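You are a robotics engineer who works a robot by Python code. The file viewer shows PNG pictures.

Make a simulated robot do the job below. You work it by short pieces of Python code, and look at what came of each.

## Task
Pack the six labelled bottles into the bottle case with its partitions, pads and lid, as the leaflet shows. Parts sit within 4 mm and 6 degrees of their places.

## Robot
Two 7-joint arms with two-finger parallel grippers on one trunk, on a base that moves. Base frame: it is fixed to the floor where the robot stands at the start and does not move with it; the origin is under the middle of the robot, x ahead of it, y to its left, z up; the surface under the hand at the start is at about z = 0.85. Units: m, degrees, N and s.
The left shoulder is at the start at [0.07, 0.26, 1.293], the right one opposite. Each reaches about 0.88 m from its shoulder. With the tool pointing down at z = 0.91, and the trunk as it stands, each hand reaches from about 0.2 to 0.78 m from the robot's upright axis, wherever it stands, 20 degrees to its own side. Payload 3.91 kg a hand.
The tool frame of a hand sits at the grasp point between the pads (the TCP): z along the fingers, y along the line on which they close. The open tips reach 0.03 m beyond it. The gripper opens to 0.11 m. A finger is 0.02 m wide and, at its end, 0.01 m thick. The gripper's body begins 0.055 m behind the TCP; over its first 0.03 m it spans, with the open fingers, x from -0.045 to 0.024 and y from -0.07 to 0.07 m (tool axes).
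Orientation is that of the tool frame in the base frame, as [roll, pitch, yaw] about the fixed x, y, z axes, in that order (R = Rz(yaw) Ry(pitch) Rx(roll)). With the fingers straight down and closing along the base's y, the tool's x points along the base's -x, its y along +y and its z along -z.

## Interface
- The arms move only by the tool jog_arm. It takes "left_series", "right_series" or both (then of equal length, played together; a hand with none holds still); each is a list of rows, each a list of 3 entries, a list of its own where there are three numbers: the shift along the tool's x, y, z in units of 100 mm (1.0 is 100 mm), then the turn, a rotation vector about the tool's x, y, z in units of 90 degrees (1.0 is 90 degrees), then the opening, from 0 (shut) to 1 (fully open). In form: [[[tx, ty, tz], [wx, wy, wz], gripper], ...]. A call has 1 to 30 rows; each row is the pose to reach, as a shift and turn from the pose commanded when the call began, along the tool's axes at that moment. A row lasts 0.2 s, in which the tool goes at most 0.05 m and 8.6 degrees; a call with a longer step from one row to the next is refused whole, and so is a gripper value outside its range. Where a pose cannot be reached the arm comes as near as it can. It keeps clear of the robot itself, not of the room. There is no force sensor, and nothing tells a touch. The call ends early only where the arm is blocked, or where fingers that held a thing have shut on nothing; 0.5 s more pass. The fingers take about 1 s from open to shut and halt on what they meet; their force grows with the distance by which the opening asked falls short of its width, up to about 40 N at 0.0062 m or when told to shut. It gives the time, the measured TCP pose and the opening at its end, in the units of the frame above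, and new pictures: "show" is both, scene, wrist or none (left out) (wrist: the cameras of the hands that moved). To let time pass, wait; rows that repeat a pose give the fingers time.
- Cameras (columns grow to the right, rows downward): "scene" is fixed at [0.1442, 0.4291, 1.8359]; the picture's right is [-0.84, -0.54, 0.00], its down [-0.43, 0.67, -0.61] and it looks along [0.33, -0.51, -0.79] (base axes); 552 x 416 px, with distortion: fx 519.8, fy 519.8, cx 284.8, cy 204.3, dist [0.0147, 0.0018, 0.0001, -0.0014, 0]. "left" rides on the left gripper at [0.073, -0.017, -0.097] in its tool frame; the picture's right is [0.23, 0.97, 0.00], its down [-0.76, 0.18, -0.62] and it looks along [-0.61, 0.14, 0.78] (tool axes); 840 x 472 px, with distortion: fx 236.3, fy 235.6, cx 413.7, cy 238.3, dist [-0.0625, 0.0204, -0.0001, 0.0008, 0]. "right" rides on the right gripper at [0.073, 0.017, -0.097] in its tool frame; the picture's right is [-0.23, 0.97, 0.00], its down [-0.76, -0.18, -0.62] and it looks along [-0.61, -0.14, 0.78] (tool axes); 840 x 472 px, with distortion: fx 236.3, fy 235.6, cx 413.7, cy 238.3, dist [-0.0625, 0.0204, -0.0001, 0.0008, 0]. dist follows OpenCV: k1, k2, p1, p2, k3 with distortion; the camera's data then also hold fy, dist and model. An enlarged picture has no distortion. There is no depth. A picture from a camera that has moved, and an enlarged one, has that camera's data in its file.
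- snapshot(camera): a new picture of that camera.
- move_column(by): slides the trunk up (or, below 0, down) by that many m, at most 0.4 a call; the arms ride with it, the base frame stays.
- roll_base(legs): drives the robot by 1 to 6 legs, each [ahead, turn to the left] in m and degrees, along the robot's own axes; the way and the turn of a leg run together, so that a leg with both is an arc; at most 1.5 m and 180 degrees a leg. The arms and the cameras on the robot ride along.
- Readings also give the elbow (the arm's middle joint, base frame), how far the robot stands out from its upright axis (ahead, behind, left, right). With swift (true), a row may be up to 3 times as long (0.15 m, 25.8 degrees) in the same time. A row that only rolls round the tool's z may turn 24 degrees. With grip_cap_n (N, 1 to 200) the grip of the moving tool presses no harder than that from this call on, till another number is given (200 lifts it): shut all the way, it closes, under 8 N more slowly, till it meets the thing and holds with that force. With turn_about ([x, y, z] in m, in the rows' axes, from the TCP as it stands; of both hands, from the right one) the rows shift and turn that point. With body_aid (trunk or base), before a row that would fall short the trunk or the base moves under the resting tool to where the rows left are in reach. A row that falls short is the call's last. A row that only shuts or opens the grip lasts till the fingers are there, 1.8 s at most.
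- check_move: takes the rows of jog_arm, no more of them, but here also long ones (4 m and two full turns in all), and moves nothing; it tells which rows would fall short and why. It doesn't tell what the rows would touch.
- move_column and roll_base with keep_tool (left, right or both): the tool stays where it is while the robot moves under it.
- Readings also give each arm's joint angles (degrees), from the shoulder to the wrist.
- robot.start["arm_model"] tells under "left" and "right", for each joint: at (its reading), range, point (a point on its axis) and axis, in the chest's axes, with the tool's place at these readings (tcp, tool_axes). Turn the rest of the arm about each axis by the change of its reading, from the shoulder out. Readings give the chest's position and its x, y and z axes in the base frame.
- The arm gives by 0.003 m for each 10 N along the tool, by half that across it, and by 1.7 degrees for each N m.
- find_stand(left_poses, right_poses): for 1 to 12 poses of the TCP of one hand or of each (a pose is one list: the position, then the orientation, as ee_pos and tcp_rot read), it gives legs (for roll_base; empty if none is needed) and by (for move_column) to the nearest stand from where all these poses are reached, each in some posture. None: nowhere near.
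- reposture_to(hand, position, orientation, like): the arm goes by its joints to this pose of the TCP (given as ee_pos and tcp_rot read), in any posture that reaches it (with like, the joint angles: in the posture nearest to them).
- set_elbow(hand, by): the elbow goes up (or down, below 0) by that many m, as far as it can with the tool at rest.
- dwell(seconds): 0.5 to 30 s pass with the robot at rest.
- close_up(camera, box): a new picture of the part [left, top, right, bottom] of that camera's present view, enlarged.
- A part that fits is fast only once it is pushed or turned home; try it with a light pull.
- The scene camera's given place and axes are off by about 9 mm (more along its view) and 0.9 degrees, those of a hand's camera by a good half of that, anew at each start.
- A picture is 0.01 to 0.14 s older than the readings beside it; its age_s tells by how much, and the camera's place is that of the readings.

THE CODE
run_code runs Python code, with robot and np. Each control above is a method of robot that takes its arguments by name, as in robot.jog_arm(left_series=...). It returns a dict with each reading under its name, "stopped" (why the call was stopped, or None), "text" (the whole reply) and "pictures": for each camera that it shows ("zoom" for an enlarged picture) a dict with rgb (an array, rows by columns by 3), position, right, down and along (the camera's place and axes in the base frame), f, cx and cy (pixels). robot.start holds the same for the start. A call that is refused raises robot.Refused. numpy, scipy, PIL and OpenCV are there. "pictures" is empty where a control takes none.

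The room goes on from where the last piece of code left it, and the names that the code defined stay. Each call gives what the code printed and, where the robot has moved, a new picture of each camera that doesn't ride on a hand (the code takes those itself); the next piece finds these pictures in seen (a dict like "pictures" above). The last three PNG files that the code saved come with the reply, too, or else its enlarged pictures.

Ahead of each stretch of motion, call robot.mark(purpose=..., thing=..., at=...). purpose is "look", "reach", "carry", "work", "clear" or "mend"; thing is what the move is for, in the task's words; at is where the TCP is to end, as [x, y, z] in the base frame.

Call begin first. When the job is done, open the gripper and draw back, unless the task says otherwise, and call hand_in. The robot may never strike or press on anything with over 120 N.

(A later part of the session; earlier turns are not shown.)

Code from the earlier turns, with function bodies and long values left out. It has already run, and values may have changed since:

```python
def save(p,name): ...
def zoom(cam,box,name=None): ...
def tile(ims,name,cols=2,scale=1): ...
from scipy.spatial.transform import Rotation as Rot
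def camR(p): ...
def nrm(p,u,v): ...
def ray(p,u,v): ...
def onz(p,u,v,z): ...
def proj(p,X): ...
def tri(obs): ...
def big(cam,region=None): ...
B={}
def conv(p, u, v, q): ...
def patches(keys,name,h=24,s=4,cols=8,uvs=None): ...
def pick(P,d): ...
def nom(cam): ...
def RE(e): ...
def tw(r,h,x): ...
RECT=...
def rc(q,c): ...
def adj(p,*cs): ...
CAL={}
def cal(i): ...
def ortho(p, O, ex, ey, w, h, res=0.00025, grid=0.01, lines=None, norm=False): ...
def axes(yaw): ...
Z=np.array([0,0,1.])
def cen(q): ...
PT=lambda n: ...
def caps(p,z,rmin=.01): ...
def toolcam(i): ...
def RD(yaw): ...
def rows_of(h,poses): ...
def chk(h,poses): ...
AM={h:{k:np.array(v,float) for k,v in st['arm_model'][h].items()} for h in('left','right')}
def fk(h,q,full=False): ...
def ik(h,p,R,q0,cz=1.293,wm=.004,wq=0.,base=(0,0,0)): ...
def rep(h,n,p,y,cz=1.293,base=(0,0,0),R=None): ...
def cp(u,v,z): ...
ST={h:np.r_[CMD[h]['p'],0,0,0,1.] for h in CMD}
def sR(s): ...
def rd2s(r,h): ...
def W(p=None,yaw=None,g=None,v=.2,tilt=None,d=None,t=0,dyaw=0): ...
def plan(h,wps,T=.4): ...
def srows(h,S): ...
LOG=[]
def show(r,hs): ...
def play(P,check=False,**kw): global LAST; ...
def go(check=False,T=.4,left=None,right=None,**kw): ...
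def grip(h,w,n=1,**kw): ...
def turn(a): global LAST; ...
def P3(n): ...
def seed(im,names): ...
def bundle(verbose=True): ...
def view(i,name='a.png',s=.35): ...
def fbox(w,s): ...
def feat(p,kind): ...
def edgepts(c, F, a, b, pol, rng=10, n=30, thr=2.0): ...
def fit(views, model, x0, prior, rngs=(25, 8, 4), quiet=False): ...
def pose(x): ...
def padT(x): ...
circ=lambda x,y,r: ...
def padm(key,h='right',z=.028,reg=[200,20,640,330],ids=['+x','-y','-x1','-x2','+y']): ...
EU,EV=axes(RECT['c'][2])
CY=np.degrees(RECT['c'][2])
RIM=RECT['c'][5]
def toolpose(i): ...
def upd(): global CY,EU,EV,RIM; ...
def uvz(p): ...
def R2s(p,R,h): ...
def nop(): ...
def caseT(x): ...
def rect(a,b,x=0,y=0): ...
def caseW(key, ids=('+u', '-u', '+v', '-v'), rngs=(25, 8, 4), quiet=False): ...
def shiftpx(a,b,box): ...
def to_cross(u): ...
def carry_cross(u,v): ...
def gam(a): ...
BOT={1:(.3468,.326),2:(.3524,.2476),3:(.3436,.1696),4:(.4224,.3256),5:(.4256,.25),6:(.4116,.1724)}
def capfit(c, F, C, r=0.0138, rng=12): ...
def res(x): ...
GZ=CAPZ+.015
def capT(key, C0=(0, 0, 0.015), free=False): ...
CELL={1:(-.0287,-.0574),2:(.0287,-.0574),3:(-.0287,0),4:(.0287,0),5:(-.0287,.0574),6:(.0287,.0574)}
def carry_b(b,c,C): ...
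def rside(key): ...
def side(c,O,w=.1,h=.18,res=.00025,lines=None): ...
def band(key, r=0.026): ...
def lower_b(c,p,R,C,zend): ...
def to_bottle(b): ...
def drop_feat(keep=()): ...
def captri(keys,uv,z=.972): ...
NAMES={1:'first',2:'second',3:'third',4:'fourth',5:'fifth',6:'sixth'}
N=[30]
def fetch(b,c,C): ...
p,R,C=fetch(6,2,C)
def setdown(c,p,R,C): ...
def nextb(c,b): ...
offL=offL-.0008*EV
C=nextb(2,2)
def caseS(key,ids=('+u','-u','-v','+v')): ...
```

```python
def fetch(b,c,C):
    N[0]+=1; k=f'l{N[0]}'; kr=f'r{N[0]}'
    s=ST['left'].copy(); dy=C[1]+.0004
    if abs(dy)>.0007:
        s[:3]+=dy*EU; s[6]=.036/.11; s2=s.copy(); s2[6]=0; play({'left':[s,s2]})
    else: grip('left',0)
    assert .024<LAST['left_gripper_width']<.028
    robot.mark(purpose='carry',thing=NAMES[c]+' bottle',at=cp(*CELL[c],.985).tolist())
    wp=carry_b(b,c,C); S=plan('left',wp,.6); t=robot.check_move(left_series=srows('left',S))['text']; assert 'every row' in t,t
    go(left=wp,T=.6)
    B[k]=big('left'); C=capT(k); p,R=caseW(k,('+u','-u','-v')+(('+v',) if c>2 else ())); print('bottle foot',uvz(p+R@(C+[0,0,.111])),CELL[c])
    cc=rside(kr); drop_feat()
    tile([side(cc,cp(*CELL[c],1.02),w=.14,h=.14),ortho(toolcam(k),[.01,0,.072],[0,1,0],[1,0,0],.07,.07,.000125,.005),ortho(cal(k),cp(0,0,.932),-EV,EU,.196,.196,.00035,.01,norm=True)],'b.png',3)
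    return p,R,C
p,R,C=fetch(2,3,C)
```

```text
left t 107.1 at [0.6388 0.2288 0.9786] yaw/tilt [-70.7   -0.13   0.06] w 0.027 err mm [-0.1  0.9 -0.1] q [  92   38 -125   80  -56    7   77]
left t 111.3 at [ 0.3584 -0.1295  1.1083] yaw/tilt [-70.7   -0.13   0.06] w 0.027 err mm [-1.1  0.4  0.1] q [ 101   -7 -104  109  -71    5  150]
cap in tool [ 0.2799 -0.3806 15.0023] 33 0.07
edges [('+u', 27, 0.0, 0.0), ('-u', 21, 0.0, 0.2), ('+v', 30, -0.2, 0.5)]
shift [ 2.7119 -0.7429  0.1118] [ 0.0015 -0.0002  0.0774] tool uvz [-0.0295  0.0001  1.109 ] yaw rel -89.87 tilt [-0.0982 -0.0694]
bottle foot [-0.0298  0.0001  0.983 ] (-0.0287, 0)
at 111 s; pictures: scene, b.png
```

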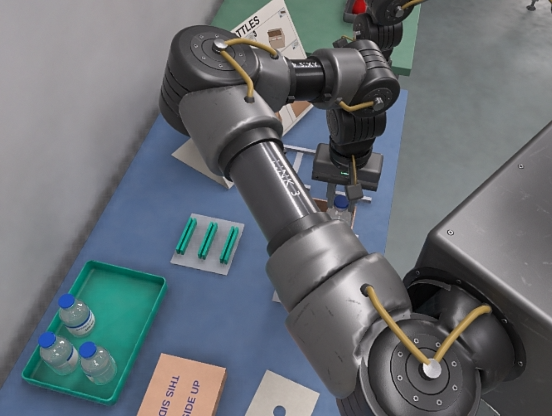

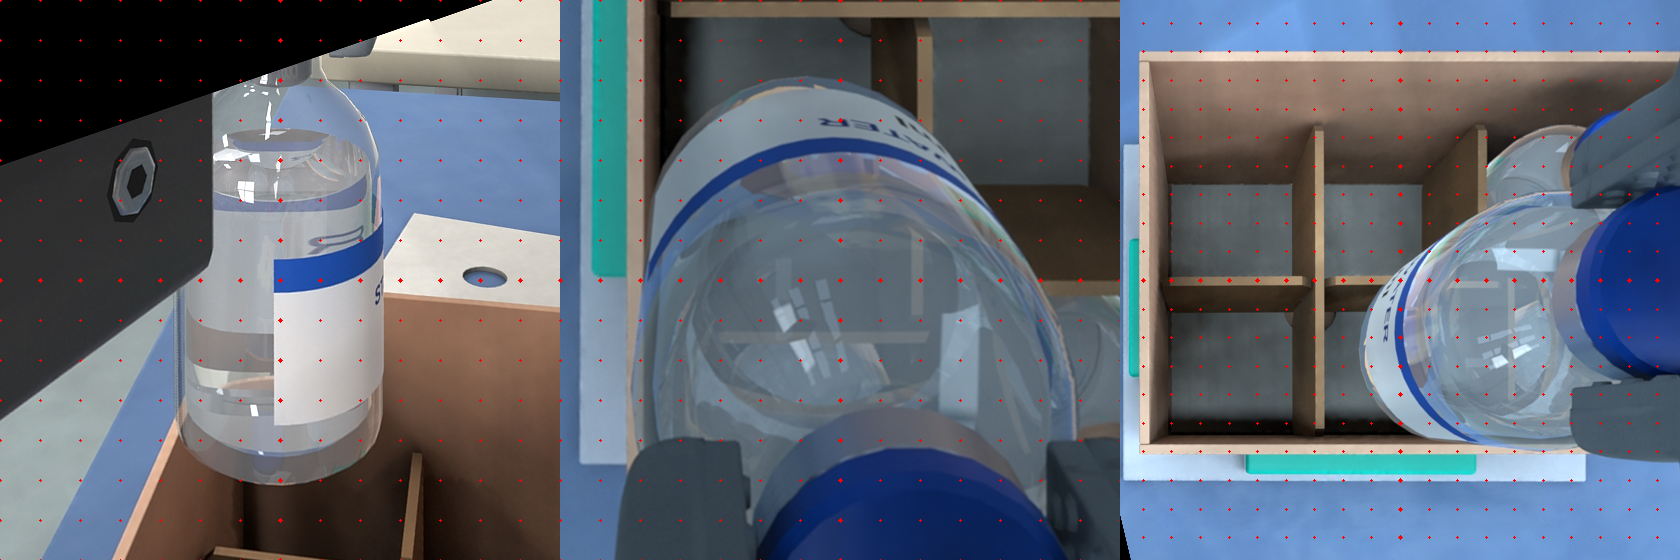

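```python
def setdown(c,p,R,C):
    N[0]+=1; k=f'l{N[0]}'
    go(left=lower_b(c,p,R,C,.9852))
    B[k]=big('left'); C2=capT(k); p,R=caseW(k,('+u','-u','-v')); q=uvz(p+R@C2); print('cap',q); drop_feat()
    assert q[2]<.9728 and np.abs(C2-C).max()<.001,'not seated'
setdown(3,p,R,C)
C=nextb(3,5)
```

```text
corr 1.1212589165984732 -0.12134504983334216
left t 114.5 at [ 0.3615 -0.1276  0.9864] yaw/tilt [-70.7   -0.03   0.09] w 0.027 err mm [0.9 2.  2. ] q [  88  -10 -116  100  -65   -6  142]
cap in tool [ 0.3284 -0.3338 15.0034] 40 0.06
edges [('+u', 23, -0.1, 0.3), ('-u', 11, -0.2, 0.4)]
shift [ 0.047   0.0162 -0.122 ] [-0.0061 -0.002   0.0283] tool uvz [-0.0275 -0.0003  0.9865] yaw rel -89.86 tilt [-0.1292  0.0911]
cap [-0.0279  0.      0.9715]
left t 115.1 at [ 0.359  -0.129   0.9843] yaw/tilt [-70.7   -0.03   0.09] w 0.0324 err mm [-1.6  0.6 -0.1] q [  88  -10 -116  100  -65   -6  142]
left t 119.7 at [0.7078 0.2556 0.9791] yaw/tilt [-71.2   0.    0. ] w 0.045 err mm [-1.5  0.8  0.4] q [  87   31 -124   53  -59   18   61]
cap in tool [-0.2624  0.0353 14.9978] 40 0.04
at 120 s; pictures: scene, b.png
```

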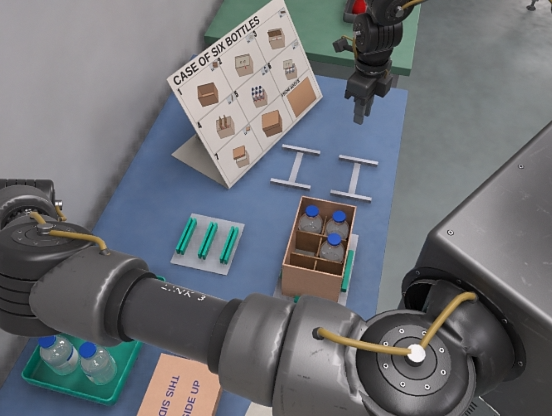

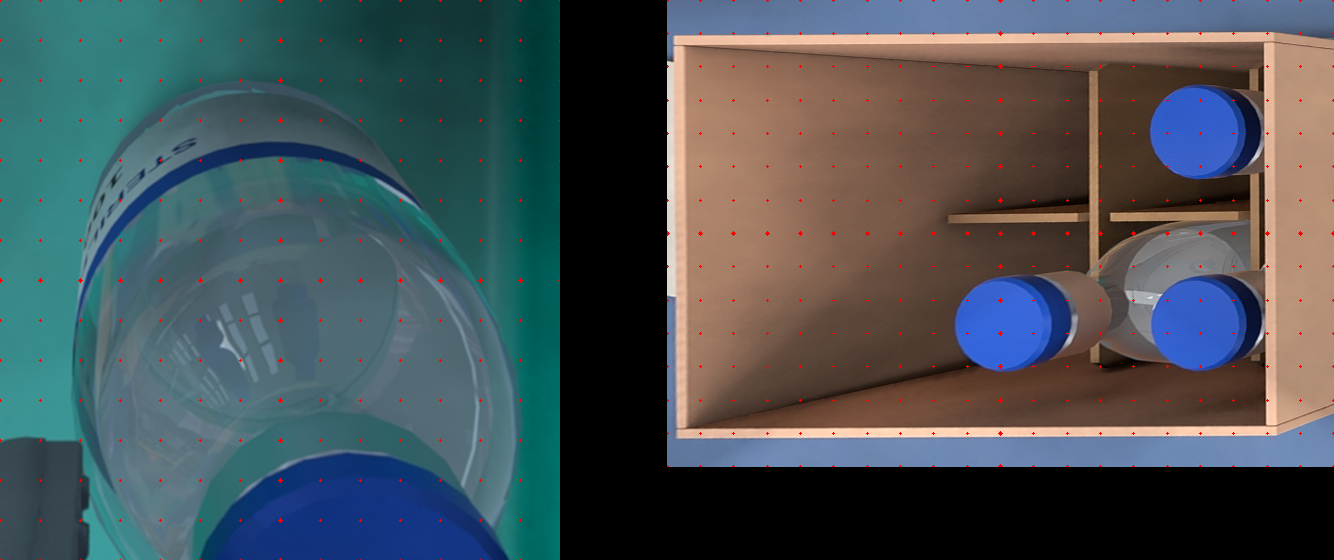

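```python
p,R,C=fetch(5,4,C)
```

```text
left t 121.1 at [0.7078 0.2553 0.9796] yaw/tilt [-71.2   0.    0. ] w 0.0269 err mm [-1.5  0.5  0.9] q [  87   31 -124   53  -59   18   61]
left t 125.5 at [ 0.4131 -0.1113  1.1087] yaw/tilt [-71.2   0.    0. ] w 0.0268 err mm [-0.6 -0.2  0.5] q [ 102   -2 -106  105  -71    7  139]
cap in tool [ 0.3326 -0.4367 15.0037] 32 0.1
edges [('+u', 17, -0.0, 0.2), ('-u', 29, -0.0, 0.0), ('-v', 11, 0.1, 0.1), ('+v', 26, 0.2, 0.6)]
shift [ 1.0733 -0.512   0.4448] [0.0032 0.0002 0.1537] tool uvz [0.0284 0.0005 1.1094] yaw rel -90.3 tilt [-0.0556 -0.026 ]
bottle foot [0.028  0.0007 0.9834] (0.0287, 0)
at 126 s; pictures: scene, b.png
```

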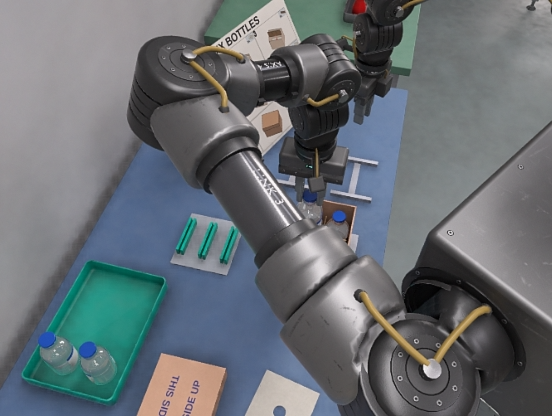

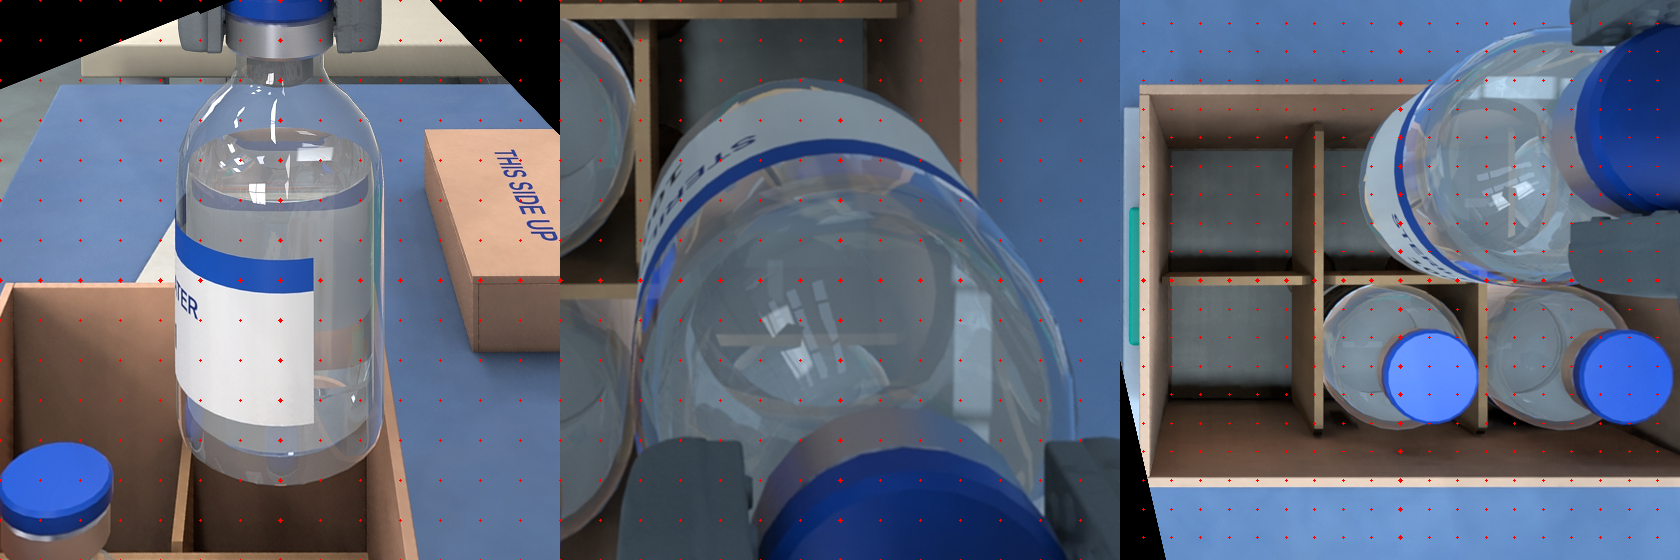

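```python
setdown(4,p,R,C)
C=nextb(4,1)
```

```text
corr 0.7429342451550132 -0.6753837976277225
left t 129.0 at [ 0.4139 -0.1124  0.9872] yaw/tilt [-71.2   0.    0. ] w 0.0268 err mm [-0.7 -0.9  3.2] q [  88   -4 -116   95  -64   -4  132]
cap in tool [ 0.4098 -0.4533 15.0038] 39 0.09
edges [('+u', 17, 0.1, 0.2), ('-u', 21, 0.3, 0.3)]
shift [ 1.803   0.4696 -0.5002] [0.0118 0.0036 0.1148] tool uvz [ 0.0283 -0.0017  0.9869] yaw rel -90.33 tilt [ 0.0184 -0.0658]
cap [ 0.0279 -0.0013  0.9719]
left t 129.6 at [ 0.4141 -0.112   0.9849] yaw/tilt [-71.2    0.09   0.03] w 0.0317 err mm [-0.5 -0.5  0.9] q [  88   -5 -117   95  -64   -4  132]
left t 133.9 at [0.6076 0.3012 0.978 ] yaw/tilt [-70.8    0.22  -0.03] w 0.0455 err mm [-1.3  0.6 -0.7] q [  92   49 -125   87  -56    3   72]
cap in tool [-0.4093  0.1415 14.9964] 40 0.03
at 134 s; pictures: scene, b.png
```

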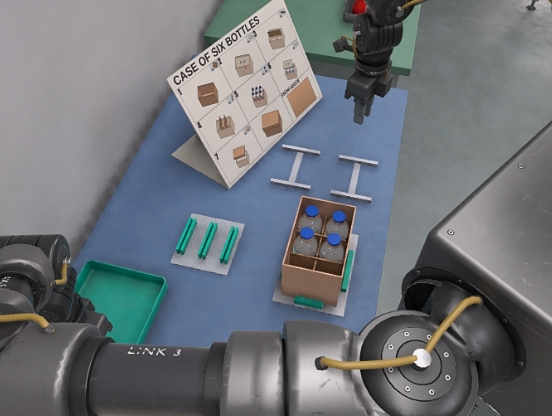

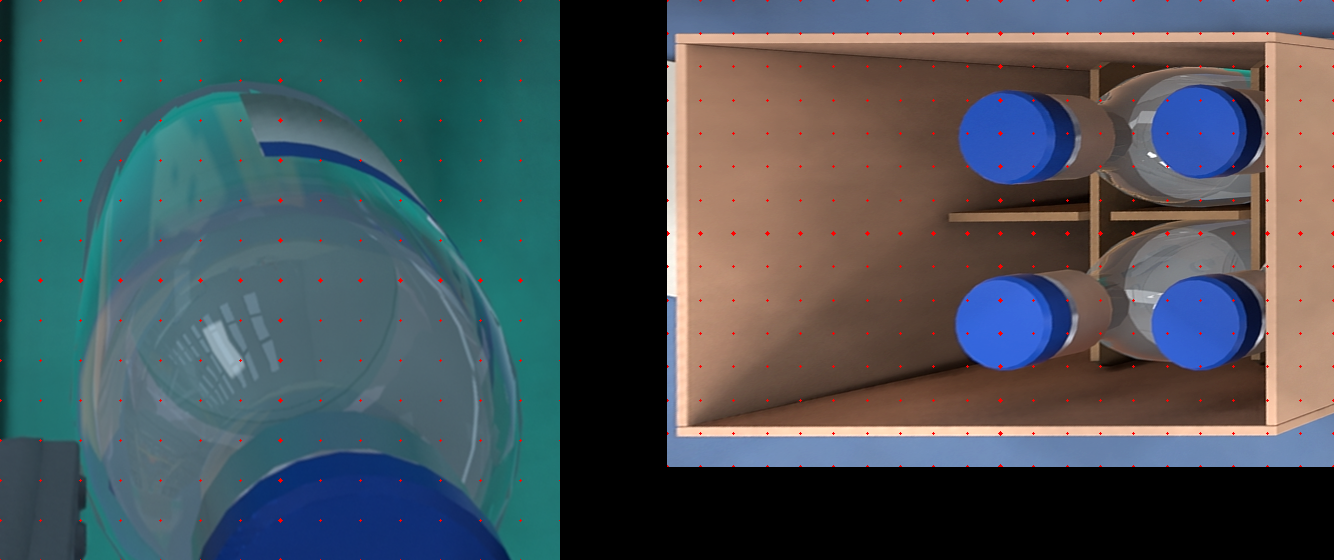

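```python
offL=offL-.0006*EU
p,R,C=fetch(1,5,C)
```

```text
left t 135.2 at [0.6069 0.3019 0.9799] yaw/tilt [-70.8    0.22  -0.03] w 0.0273 err mm [-2.   1.3  1.2] q [  92   49 -125   87  -57    3   72]
left t 139.5 at [ 0.341  -0.0747  1.1087] yaw/tilt [-70.8    0.19   0.07] w 0.0273 err mm [-0.3  0.4  0.5] q [ 103   -3 -106  122  -69    2  157]
cap in tool [ 0.2941 -0.2273 15.0027] 38 0.06
edges [('+u', 17, -0.2, 0.2), ('-u', 12, -0.3, 0.3), ('-v', 19, 0.2, 0.2), ('+v', 30, 0.0, 0.0)]
shift [1.5122 0.1197 0.7165] [ 0.0085  0.0007 -0.0306] tool uvz [-0.0291  0.058   1.1088] yaw rel -89.78 tilt [0.2027 0.0085]
bottle foot [-0.0292  0.0587  0.9828] (-0.0287, 0.0574)
at 140 s; pictures: scene, b.png
```

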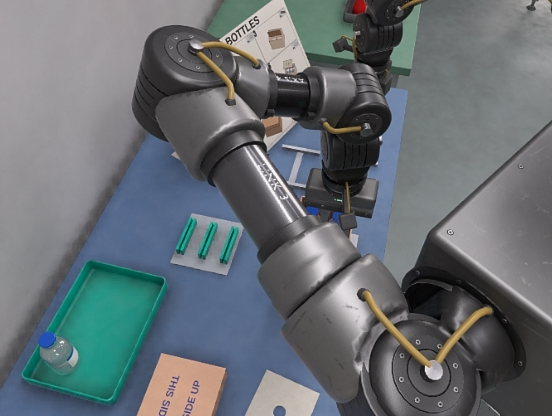

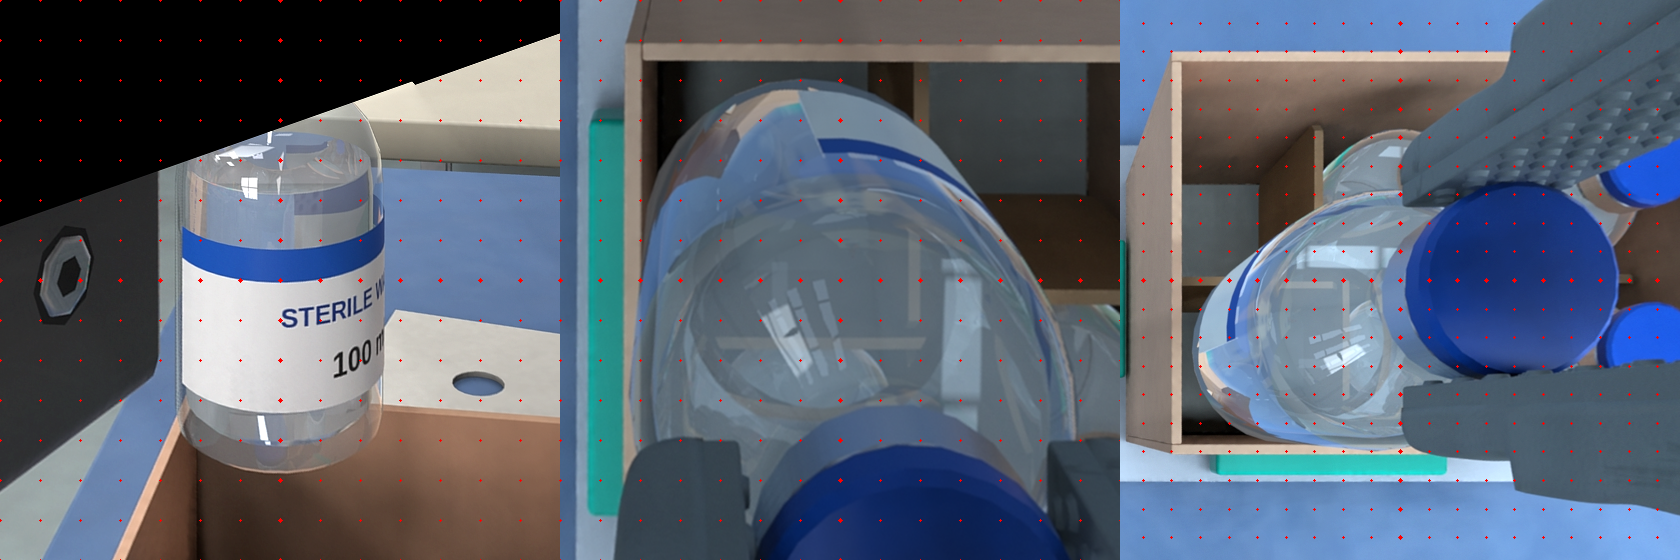

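```python
def setdown(c,p,R,C):
    N[0]+=1; k=f'l{N[0]}'
    go(left=lower_b(c,p,R,C,.9852))
    B[k]=big('left'); C2=capT(k); p,R=caseW(k,('+u','-u','+v')); q=uvz(p+R@C2); print('cap',q); drop_feat()
    assert q[2]<.9728 and np.abs(C2-C).max()<.001,'not seated'
setdown(5,p,R,C)
C=nextb(5,4)
```

```text
corr 0.5345178140652906 -1.226637602799257
left t 142.8 at [ 0.3417 -0.0744  0.9839] yaw/tilt [-70.8    0.28   0.1 ] w 0.0273 err mm [-0.5  1.7 -0.7] q [  88   -5 -118  112  -65  -12  148]
cap in tool [ 0.3556 -0.2338 15.003 ] 40 0.06
edges [('+u', 14, 0.0, 0.2), ('-u', 10, 0.1, 0.1), ('+v', 27, -0.0, 0.2)]
shift [0.2648 0.1624 1.4016] [ 0.0025 -0.0014 -0.0947] tool uvz [-0.0262  0.0563  0.9843] yaw rel -89.75 tilt [ 0.319  -0.0169]
cap [-0.0264  0.0567  0.9693]
left t 143.3 at [ 0.3416 -0.0753  0.9858] yaw/tilt [-70.8   -0.22  -0.29] w 0.0322 err mm [-0.6  0.8  1.2] q [  88   -5 -118  112  -65  -12  149]
left t 148.0 at [0.681  0.3257 0.9793] yaw/tilt [-71.1    0.03   0.22] w 0.0465 err mm [-0.8  0.2  0.6] q [  88   42 -123   62  -59   14   58]
cap in tool [ 0.8654 -0.2986 14.9998] 40 0.03
at 148 s; pictures: scene, b.png
```

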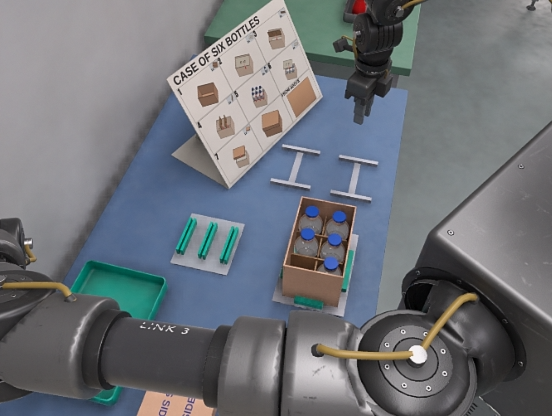

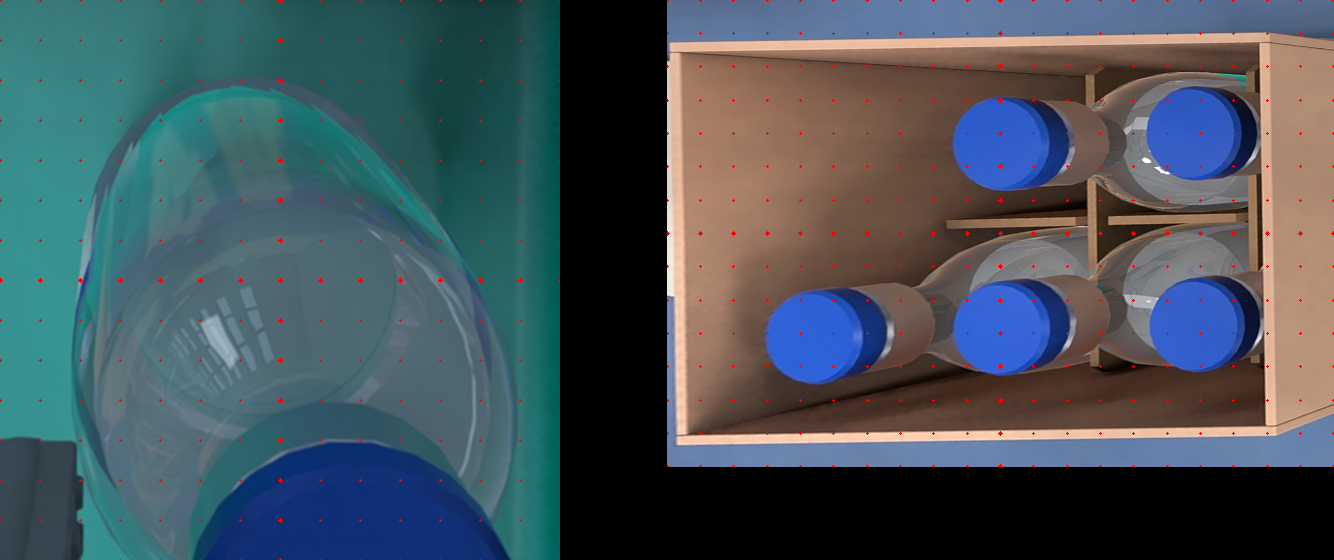

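```python
XS=caseS(f's{N[0]}')
def caseW(key,ids=('+u','-u','+v','-v'),rngs=(25,8,4),quiet=False):
    c0=cal(B[key]); a,b=RECT['c'][4]/2,RECT['c'][3]/2; O=cp(0,0,RIM)
    def model(x):
        R=Rot.from_rotvec(x[3:]).as_matrix(); f=lambda u,v:O+x[:3]+R@(u*EU+v*EV)
        return {'+u':(f(a,-b),f(a,b),1),'+v':(f(a,b),f(-a,b),1),'-u':(f(-a,b),f(-a,-b),1),'-v':(f(-a,-b),f(a,-b),1)}
    x=fit([(c0,feat(B[key],'red'),ids)],model,np.r_[XS[0]*EU+XS[1]*EV,0,0,XS[2]],[.003]*3+[.001,.001,.004],rngs,quiet)
    R=Rot.from_rotvec(x[3:]).as_matrix(); Rc=camR(c0); pos=O+R.T@(c0['position']-O-x[:3]); Rn=R.T@Rc
    m=CAL['cam',B[key]['cam']]; R1=Rn@Rot.from_rotvec(m[3:]).as_matrix().T; p1=pos-R1@m[:3]; Rg=camR(B[key])
    CAL['st',key]=np.r_[Rg.T@(p1-B[key]['position']),Rot.from_matrix(Rg.T@R1).as_rotvec()]
    p,Rt=toolpose(key); h=B[key]['cam']; s=R2s(p,Rt,h); print('shift',x[:3]*1000,np.degrees(x[3:]),'tool uvz',uvz(p),'yaw rel',round(s[3]-CY,2),'tilt',s[4:6]); return p,Rt
offL=offL+.0014*EU
p,R,C=fetch(4,6,C)
```

```text
edges [('+u', 30, -0.3, 0.3), ('-u', 30, -0.2, 0.2), ('-v', 30, -0.3, 0.3), ('+v', 30, -0.2, 0.2)]
s42 [-0.1896  0.5714] 0.8056234482410509
left t 149.2 at [0.6815 0.3261 0.979 ] yaw/tilt [-71.     0.03   0.22] w 0.0271 err mm [-0.3  0.6  0.3] q [  88   42 -123   62  -59   14   58]
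left t 153.6 at [ 0.3927 -0.0578  1.1092] yaw/tilt [-71.     0.03   0.22] w 0.0271 err mm [-1.9  0.3  1. ] q [ 104    4 -109  118  -68    4  146]
cap in tool [ 0.3875 -0.2892 15.0025] 23 0.09
edges [('+u', 17, 0.0, 0.1), ('-u', 30, 0.0, 0.0), ('-v', 18, 0.0, 0.1), ('+v', 30, 0.0, 0.0)]
shift [ 0.4199  0.4436 -0.9337] [ 0.0019 -0.001   0.8119] tool uvz [0.0288 0.0555 1.1097] yaw rel -90.78 tilt [0.0055 0.1759]
bottle foot [0.0281 0.0561 0.9837] (0.0287, 0.0574)
at 154 s; pictures: scene, b.png
```

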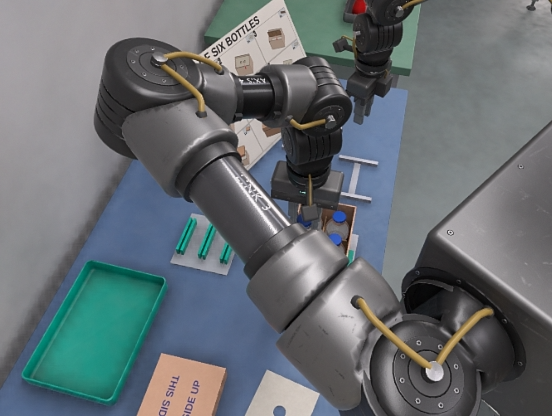

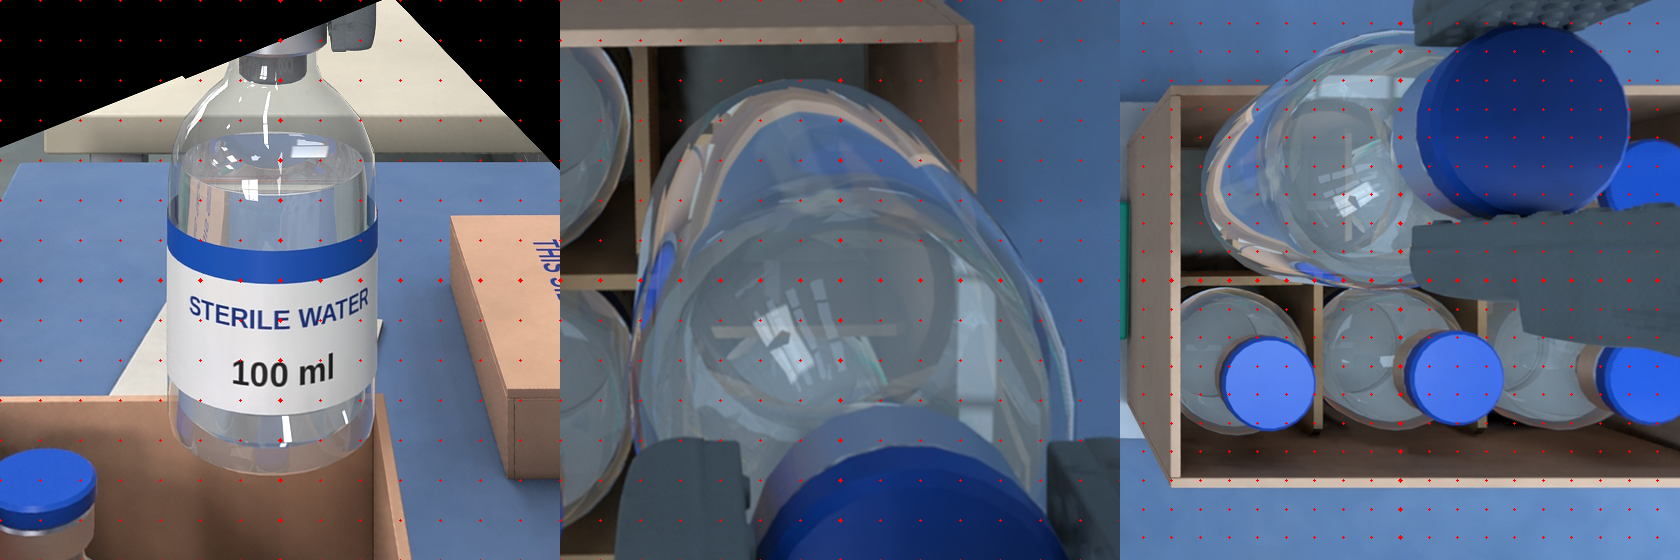

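```python
setdown(6,p,R,C)
robot.mark(purpose='clear',thing='sixth bottle',at=cp(*CELL[6],.985).tolist())
r=grip('left',.0315)
print([np.round((rd2s(r_,'left')[:3]-s_['left'][:3])*1000,1).tolist() for r_,s_ in LOG[-8:]])
offL=np.array([-.0006,.0008,.0005])
P1=cen(RECT['p1']); Y1=np.degrees(RECT['p1'][2])-180
wp=[W(d=.022*Z,v=.08),W(d=.025*Z,v=.15),W([P1[0]+.02,P1[1]-.07,1.01],yaw=Y1+20,g=.0347),W(P1+.085*Z-offL,yaw=Y1),W(P1+.045*Z-offL,v=.07)]
go(True,left=wp)
nop()
```

```text
corr 0.5156118318094918 1.3671951259740793
left t 157.0 at [ 0.394  -0.057   0.9863] yaw/tilt [-71.1    0.19   0.06] w 0.0271 err mm [-0.7 -0.4  2.6] q [  89    1 -119  108  -63  -10  138]
cap in tool [ 0.4603 -0.3662 15.0037] 40 0.06
edges [('+u', 7, 0.0, 0.5), ('-u', 14, -0.0, 0.2), ('+v', 29, 0.0, 0.0)]
shift [-0.9766  0.449  -1.0147] [0.0026 0.0017 0.8583] tool uvz [0.0295 0.0564 0.9866] yaw rel -90.85 tilt [0.1046 0.084 ]
cap [0.0291 0.0569 0.9716]
left t 158.0 at [ 0.3953 -0.0562  0.9837] yaw/tilt [-71.     0.06   0.13] w 0.031 err mm [ 0.6  0.4 -0. ] q [  89    2 -119  108  -63  -10  138]
[[-0.3, 0.4, 0.5], [-0.5, 1.7, -0.7], [-0.6, 0.8, 1.2], [-0.8, 0.2, 0.6], [-0.3, 0.6, 0.3], [-1.9, 0.3, 1.0], [-0.7, -0.4, 2.6], [0.6, 0.4, -0.0]]
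20 rows: left hand would fall short: row 13, 14, 15 (row 13: joint 3, 4 at its end (1 is at the shoulder); short by 0.017 m and 6.0 degrees; another posture of the arm reaches the last pose; with body_aid the robot looks for a place from which the rows are in reach)
at 158 s; pictures: scene, n.png
```

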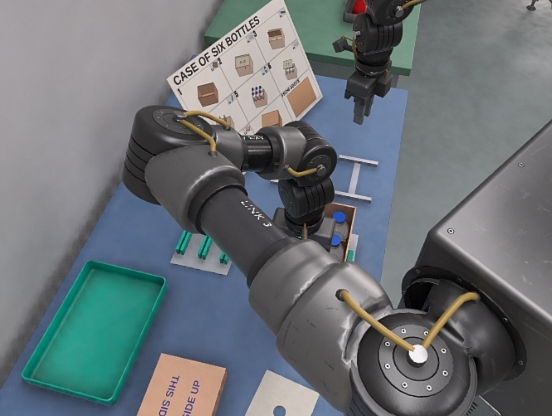

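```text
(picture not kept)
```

```python
for mid,ym in(([.335,.13,.97],25),([.35,.14,.96],25),([.36,.16,.95],20)):
    wp=[W(d=.022*Z,v=.08),W(d=.022*Z,v=.15),W([.375,.03,1.025],yaw=-100,g=.0347),W(mid,yaw=Y1+ym),W(P1+.06*Z-offL,yaw=Y1),W(P1+.045*Z-offL,v=.07)]
    go(True,left=wp)
    go(True,left=wp+[W(P1+.027*Z),W(P1+.05*Z),W([.345,.14,.985],yaw=-165),W([.36,.095,1.025],yaw=CY-180),W(cp(0,0,1.025)),W(cp(0,0,1.0))])
```

```text
18 rows: every row is in reach
30 rows: every row is in reach
18 rows: every row is in reach
30 rows: every row is in reach
18 rows: every row is in reach
30 rows: every row is in reach
at 158 s; pictures: scene
```

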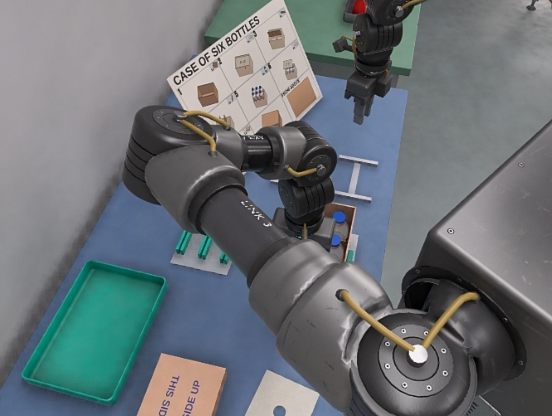

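```python
wp=[W(d=.022*Z,v=.08),W(d=.022*Z,v=.15),W([.375,.03,1.025],yaw=-100,g=.0347),W([.335,.13,.97],yaw=Y1+25,tilt=[0,0]),W(P1+.06*Z-offL,yaw=Y1),W(P1+.037*Z-offL,v=.06)]
robot.mark(purpose='reach',thing='top pad',at=(P1+.027*Z).tolist())
r=go(left=wp)
def padT(x):
    f=pose(x); a,b=RECT['p2'][4]/2,RECT['p2'][3]/2
    return {'+x':(f(a,b,0),f(a,-b,0),1),'-y':(f(a,-b,0),f(-a,-b,0),1),'-x1':(f(-a,-.01,0),f(-a,.03,0),1),'-x2':(f(-a,-b,0),f(-a,-.05,0),1),'+y':(f(-a*.7,b,0),f(a,b,0),1)}
def padm(key,h='left',z=.028,reg=[200,20,640,330],ids=['+x','-y','-x1','-x2','+y'],r0=30):
    B[key]=big(h,reg)
    x=fit([(toolcam(key),feat(B[key],'red'),ids)],padT,[0,0,z,0,0,0],[.01]*3+[.05]*3,rngs=(r0,10,4))
    print('pad in tool',x[:3]*1000,np.degrees(x[3:])); return x
x=padm('l50',z=.037,r0=55)
cc=rside('r50'); B['s50']=big('scene',[260,180,380,320]); XS=caseS('s50')
for c_ in CELL: captri(['s50','r50'],CELL[c_],.971)
w=r['left_gripper_width']
tile([ortho(toolcam('l50'),[0,0,.03],[0,1,0],[1,0,0],.08,.045,.0001,.005,lines=[fbox(w,1),fbox(w,-1)],norm=True),ortho(cal('s50'),cp(0,0,.971),-EV,EU,.2,.135,.0003,.01,norm=True)],'b.png'); drop_feat()
```

```text
left t 162.1 at [0.2849 0.2049 0.8912] yaw/tilt [-171.5    -0.03    0.2 ] w 0.0342 err mm [-0.9  0.8  1.8] q [  64   39 -125  133  -62  -49   20]
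edges [('+x', 30, -0.0, 0.1), ('-y', 29, 0.2, 0.2), ('-x1', 30, -0.2, 0.2), ('-x2', 30, -0.0, 0.0), ('+y', 30, 0.1, 0.2)]
pad in tool [ 0.3578  0.3266 38.4551] [0.013  0.1897 0.3026]
edges [('+u', 30, -0.2, 0.2), ('-u', 30, -0.3, 0.3), ('-v', 30, -0.3, 0.3), ('+v', 30, -0.2, 0.2)]
s50 [1.1091 1.2432] 0.012962119155790427
cap [-0.0269 -0.0572  0.9703] [40, 40] 0.24
cap [ 0.0308 -0.0573  0.9704] [40, 40] 0.14
cap [-0.0266  0.0018  0.9705] [40, 40] 0.22
cap [0.0288 0.0008 0.9705] [40, 40] 0.17
cap [-0.0277  0.0585  0.9705] [40, 40] 0.23
cap [0.0309 0.0576 0.9706] [40, 40] 0.17
at 162 s; pictures: scene, b.png
```

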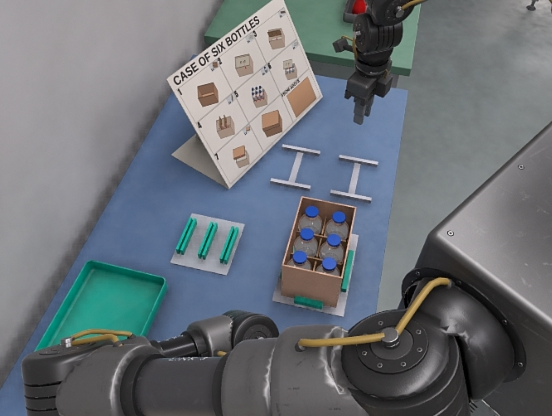

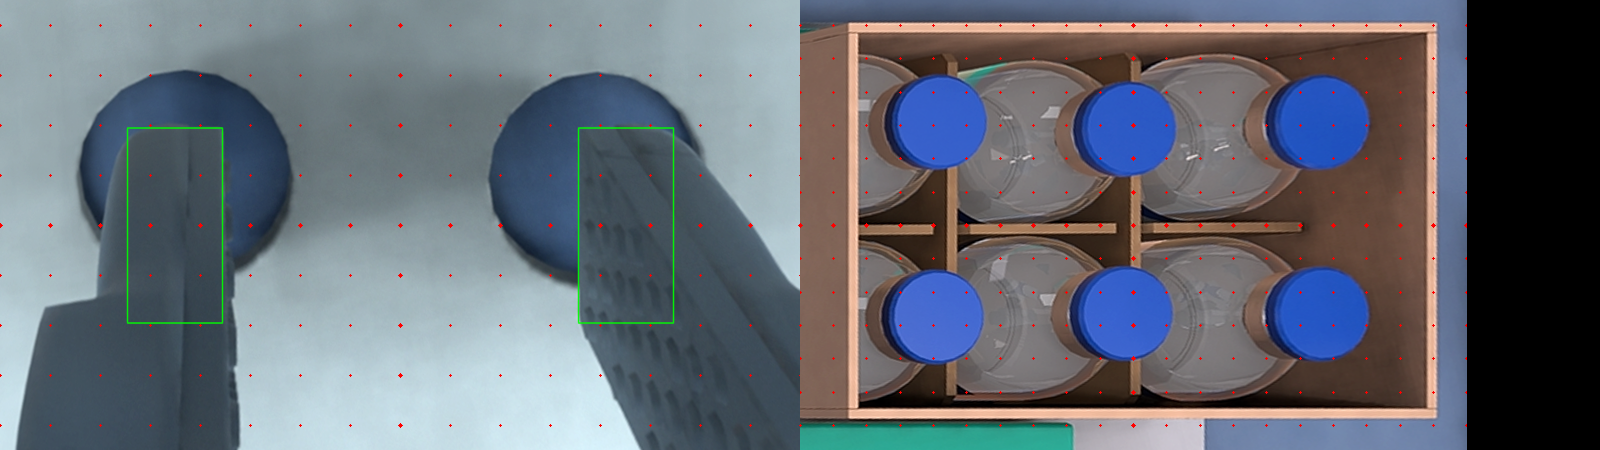

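```python
Rt=RE(r['left_tcp_rot']); d=Rt@(x[:3]-[0,0,.03])
r=go(left=[W(d=d*[1,1,.6],dyaw=-.3,tilt=[0,-.15],v=.025),W(d=d*[0,0,.4]-.0031*Z,v=.015)])
x=padm('l51')
tile([ortho(toolcam('l51'),[0,0,.03],[0,1,0],[1,0,0],.08,.04,.0001,.005,lines=[fbox(w,1),fbox(w,-1)],norm=True)],'b.png',1)
```

```text
left t 163.5 at [0.2859 0.2032 0.8809] yaw/tilt [-171.9     0.23   -0.17] w 0.0341 err mm [-0.3 -0.6  3. ] q [  62   39 -124  130  -60  -50   17]
edges [('+x', 30, -0.1, 0.3), ('-y', 29, 0.2, 0.2), ('-x1', 30, -0.2, 0.2), ('-x2', 30, -0.0, 0.0), ('+y', 30, 0.3, 0.3)]
pad in tool [-0.028  -0.5204 27.3634] [-0.2006 -0.2481 -0.2196]
at 164 s; pictures: scene, b.png
```

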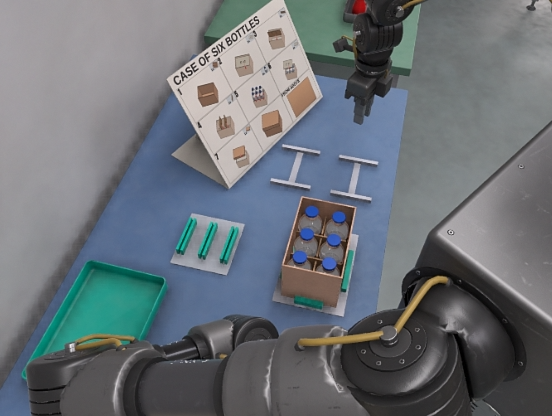

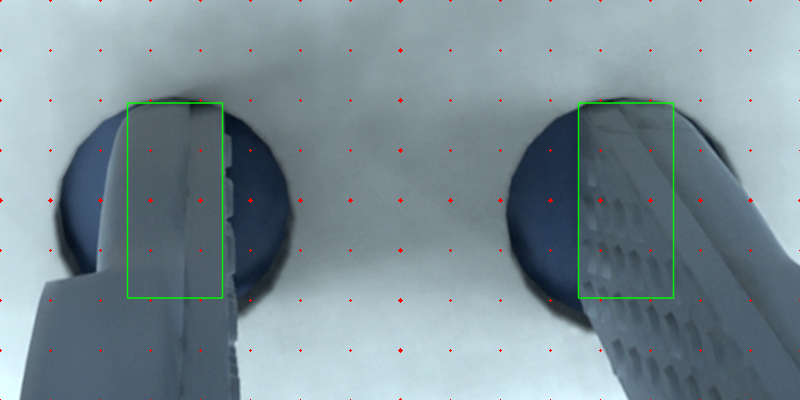

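```python
r=grip('left',0,grip_cap_n=14); assert .018<r['left_gripper_width']<.024
CC=lambda z:cp(XS[0],XS[1],z)
wp=[W(d=.022*Z,v=.06),W([.342,.14,.985],yaw=-165,tilt=[0,0]),W([.352,.09,1.025],yaw=CY-180),W(CC(1.023)-offL,v=.17),W(CC(RIM+.033)-offL,v=.04)]
go(True,left=wp)
robot.mark(purpose='carry',thing='top pad',at=CC(1.001).tolist())
r=go(left=wp)
x=padm('l52',reg=None); cc=rside('r52')
tile([ortho(toolcam('l52'),[0,0,.033],[0,1,0],[1,0,0],.2,.14,.00025,None,norm=True),ortho(cc,CC(RIM),-EV,EU,.2,.14,.00025,None,norm=True)],'a.png'); drop_feat()
```

```text
left t 165.2 at [0.2857 0.2036 0.8808] yaw/tilt [-171.8     0.01   -0.1 ] w 0.0202 err mm [-0.5 -0.2  2.9] q [  62   40 -124  131  -60  -50   16]
17 rows: every row is in reach
left t 168.9 at [ 0.3877 -0.1193  1.01  ] yaw/tilt [-161.1    -0.03   -0.22] w 0.0202 err mm [ 0.4 -0.   0.8] q [  90   -6 -114  100  -66   -4   49]
edges [('+x', 21, -0.2, 0.4), ('-y', 30, 0.6, 0.9), ('-x1', 22, -0.3, 0.3), ('-x2', 30, 0.0, 0.0), ('+y', 30, 0.1, 0.1)]
pad in tool [-0.0361 -0.0999 27.0853] [ 0.0405 -0.2006  0.0132]
at 169 s; pictures: scene, a.png
```

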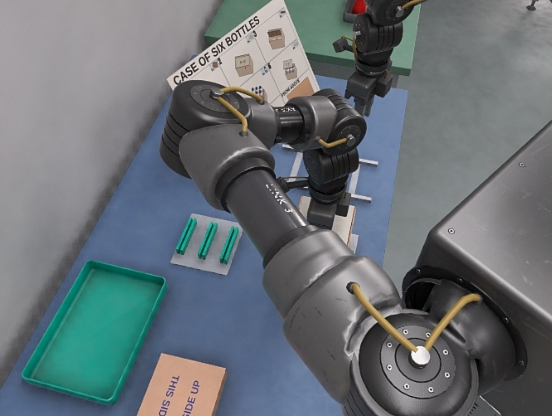

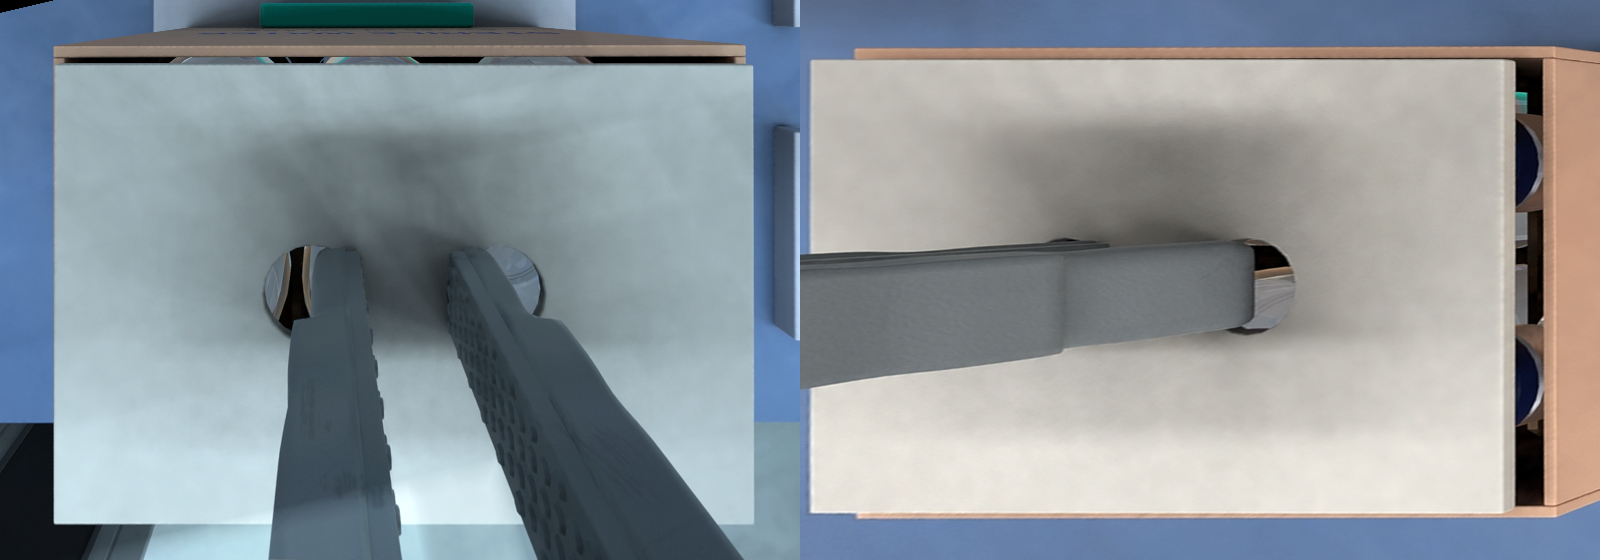

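```python
r=go(left=[W(d=-.0103*Z,v=.015)])
x=padm('l53',reg=None); assert abs(x[2]-.027)<.0015 and np.abs(np.degrees(x[3:5])).max()<1.5
robot.mark(purpose='clear',thing='top pad',at=CC(1.001).tolist())
r=grip('left',.030)
x=padm('l54',reg=None); cc=rside('r54'); p,R=caseW('l54',('+u','+v','-v'),rngs=(14,6,4))
tile([ortho(cal('l54'),cp(0,0,RIM),-EV,EU,.2,.14,.00025,None,norm=True),ortho(cc,CC(RIM),-EV,EU,.2,.14,.00025,None,norm=True)],'a.png'); drop_feat()
```

```text
left t 170.2 at [ 0.386  -0.1184  1.0026] yaw/tilt [-161.1     0.     -0.32] w 0.0202 err mm [-1.3  0.9  3.7] q [  89   -7 -115   99  -66   -5   48]
edges [('+x', 30, -0.0, 0.3), ('-y', 30, -0.0, 0.0), ('-x1', 22, 0.0, 0.0), ('-x2', 30, -0.0, 0.0), ('+y', 30, -0.0, 0.1)]
pad in tool [-0.2957 -0.0037 27.2719] [ 0.0073 -0.1617  0.0211]
left t 170.7 at [ 0.3888 -0.1181  1.    ] yaw/tilt [-161.1     0.     -0.32] w 0.0303 err mm [1.5 1.2 1.1] q [  89   -7 -115   99  -66   -5   48]
edges [('+x', 30, -0.0, 0.4), ('-y', 30, -0.0, 0.0), ('-x1', 30, 0.0, 0.0), ('-x2', 30, -0.0, 0.0), ('+y', 30, -0.0, 0.0)]
pad in tool [-0.4626 -0.3817 25.8997] [ 0.0075 -0.1648  0.0108]
edges [('+u', 29, -0.0, 0.2), ('+v', 30, -0.0, 0.0), ('-v', 29, -0.0, 0.3)]
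shift [0.9738 1.0957 0.271 ] [-0.0047  0.0149  0.0129] tool uvz [ 0.0001 -0.0003  1.0003] yaw rel -180.09 tilt [ 0.0532 -0.0969]
at 171 s; pictures: scene, a.png
```

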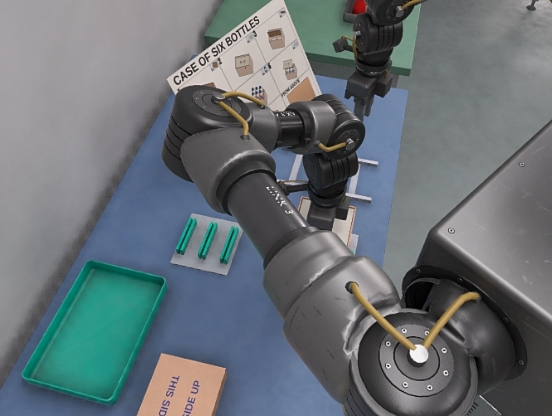

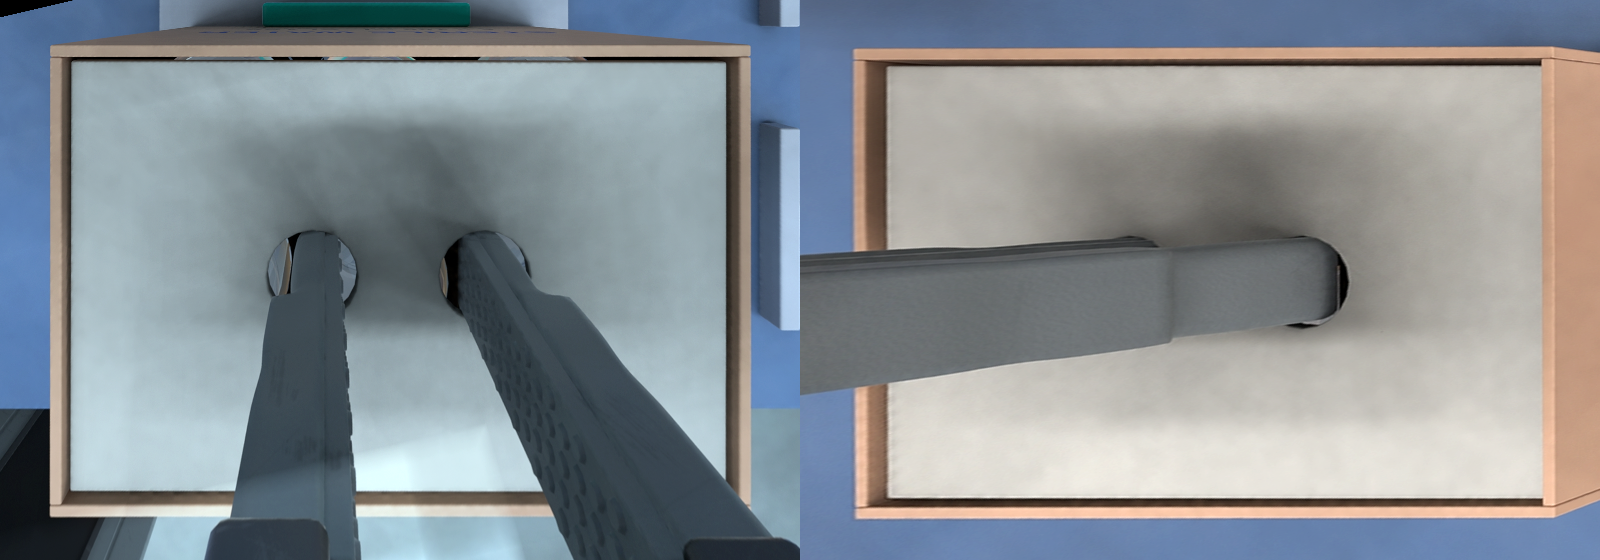

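```python
LID=cen(RECT['lid']); LY=np.degrees(RECT['lid'][2]); LH=RECT['lid'][3]/2
def lidst(h,top,yaw,gap,tilt,depth=.018,w=.08):
    eu,ev=axes(np.radians(yaw)); sg=1 if h=='left' else -1
    s=np.r_[0,0,0,yaw-(90 if h=='left' else 270),(-sg*tilt*eu)[:2],w/.11]
    s[:3]=np.array(top)+sg*(LH+gap)*ev-depth*Z-sR(s)@np.array([-.0098,0,.03]); return s
print(lidst('left',LID,LY,0,15),sR(lidst('left',LID,LY,0,15))[:,2],lidst('right',LID,LY,0,15),sR(lidst('right',LID,LY,0,15))[:,2])
keys=[(LID,LY),(LID+.07*Z,LY),(cp(.08,.2,1.03),CY),(cp(0,0,1.03),CY),(cp(0,0,.98),CY)]
print('        ',*[f'{a:9d}' for a in range(4,21,2)])
for tilt in(0,10,15,20):
    o=[]
    for hd in range(4,21,2):
        ws=[]
        for h in('left','right'):
            w=99
            for top,y in keys:
                s=lidst(h,top,y,0,tilt); q=AM[h]['at'].copy(); q[:6]=[90,10,-115,90,-60,10]; q[6]+=(s[3]-hd)*(1 if h=='left' else -1)
                q1,e,el,m=ik(h,s[:3],sR(s),q,1.383,base=(0,0,hd)); w=min(w,m if e<.001 else -e*1000)
            ws.append(w)
        o.append(f'{ws[0]:5.0f}/{ws[1]:3.0f}')
    print(f'{tilt:8d}',*o)
c=cal('r16'); eu,ev=axes(RECT['lid'][2])
tile([ortho(cal('r0'),LID-LH*ev-.02*Z,eu,Z,.15,.06,.0002,.01,norm=True)],'a.png',1)
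```

```text
[  0.4022   0.39     0.8947 -70.5902 -14.1475  -4.9848   0.7273] [ 0.086  -0.2441 -0.9659] [   0.4748    0.1841    0.8947 -250.5902   14.1475    4.9848    0.7273] [-0.086   0.2441 -0.9659]
                 4         6         8        10        12        14        16        18        20
       0    10/-26     9/-15     7/ -4     6/  1     4/  2     3/  5     1/  7     0/  5    -6/  4
      10    12/ -2    13/  1    14/  5    12/  8    11/ 11    10/ 11     8/ 10     7/  8     5/  7
      15    11/  2    12/  6    14/  9    16/ 12    14/ 15    13/ 13    12/ 12    10/ 11     9/  9
      20    10/  6    12/ 10    14/ 13    15/ 16    17/ 17    17/ 16    15/ 14    14/ 13    12/ 12
at 171 s; pictures: a.png
```

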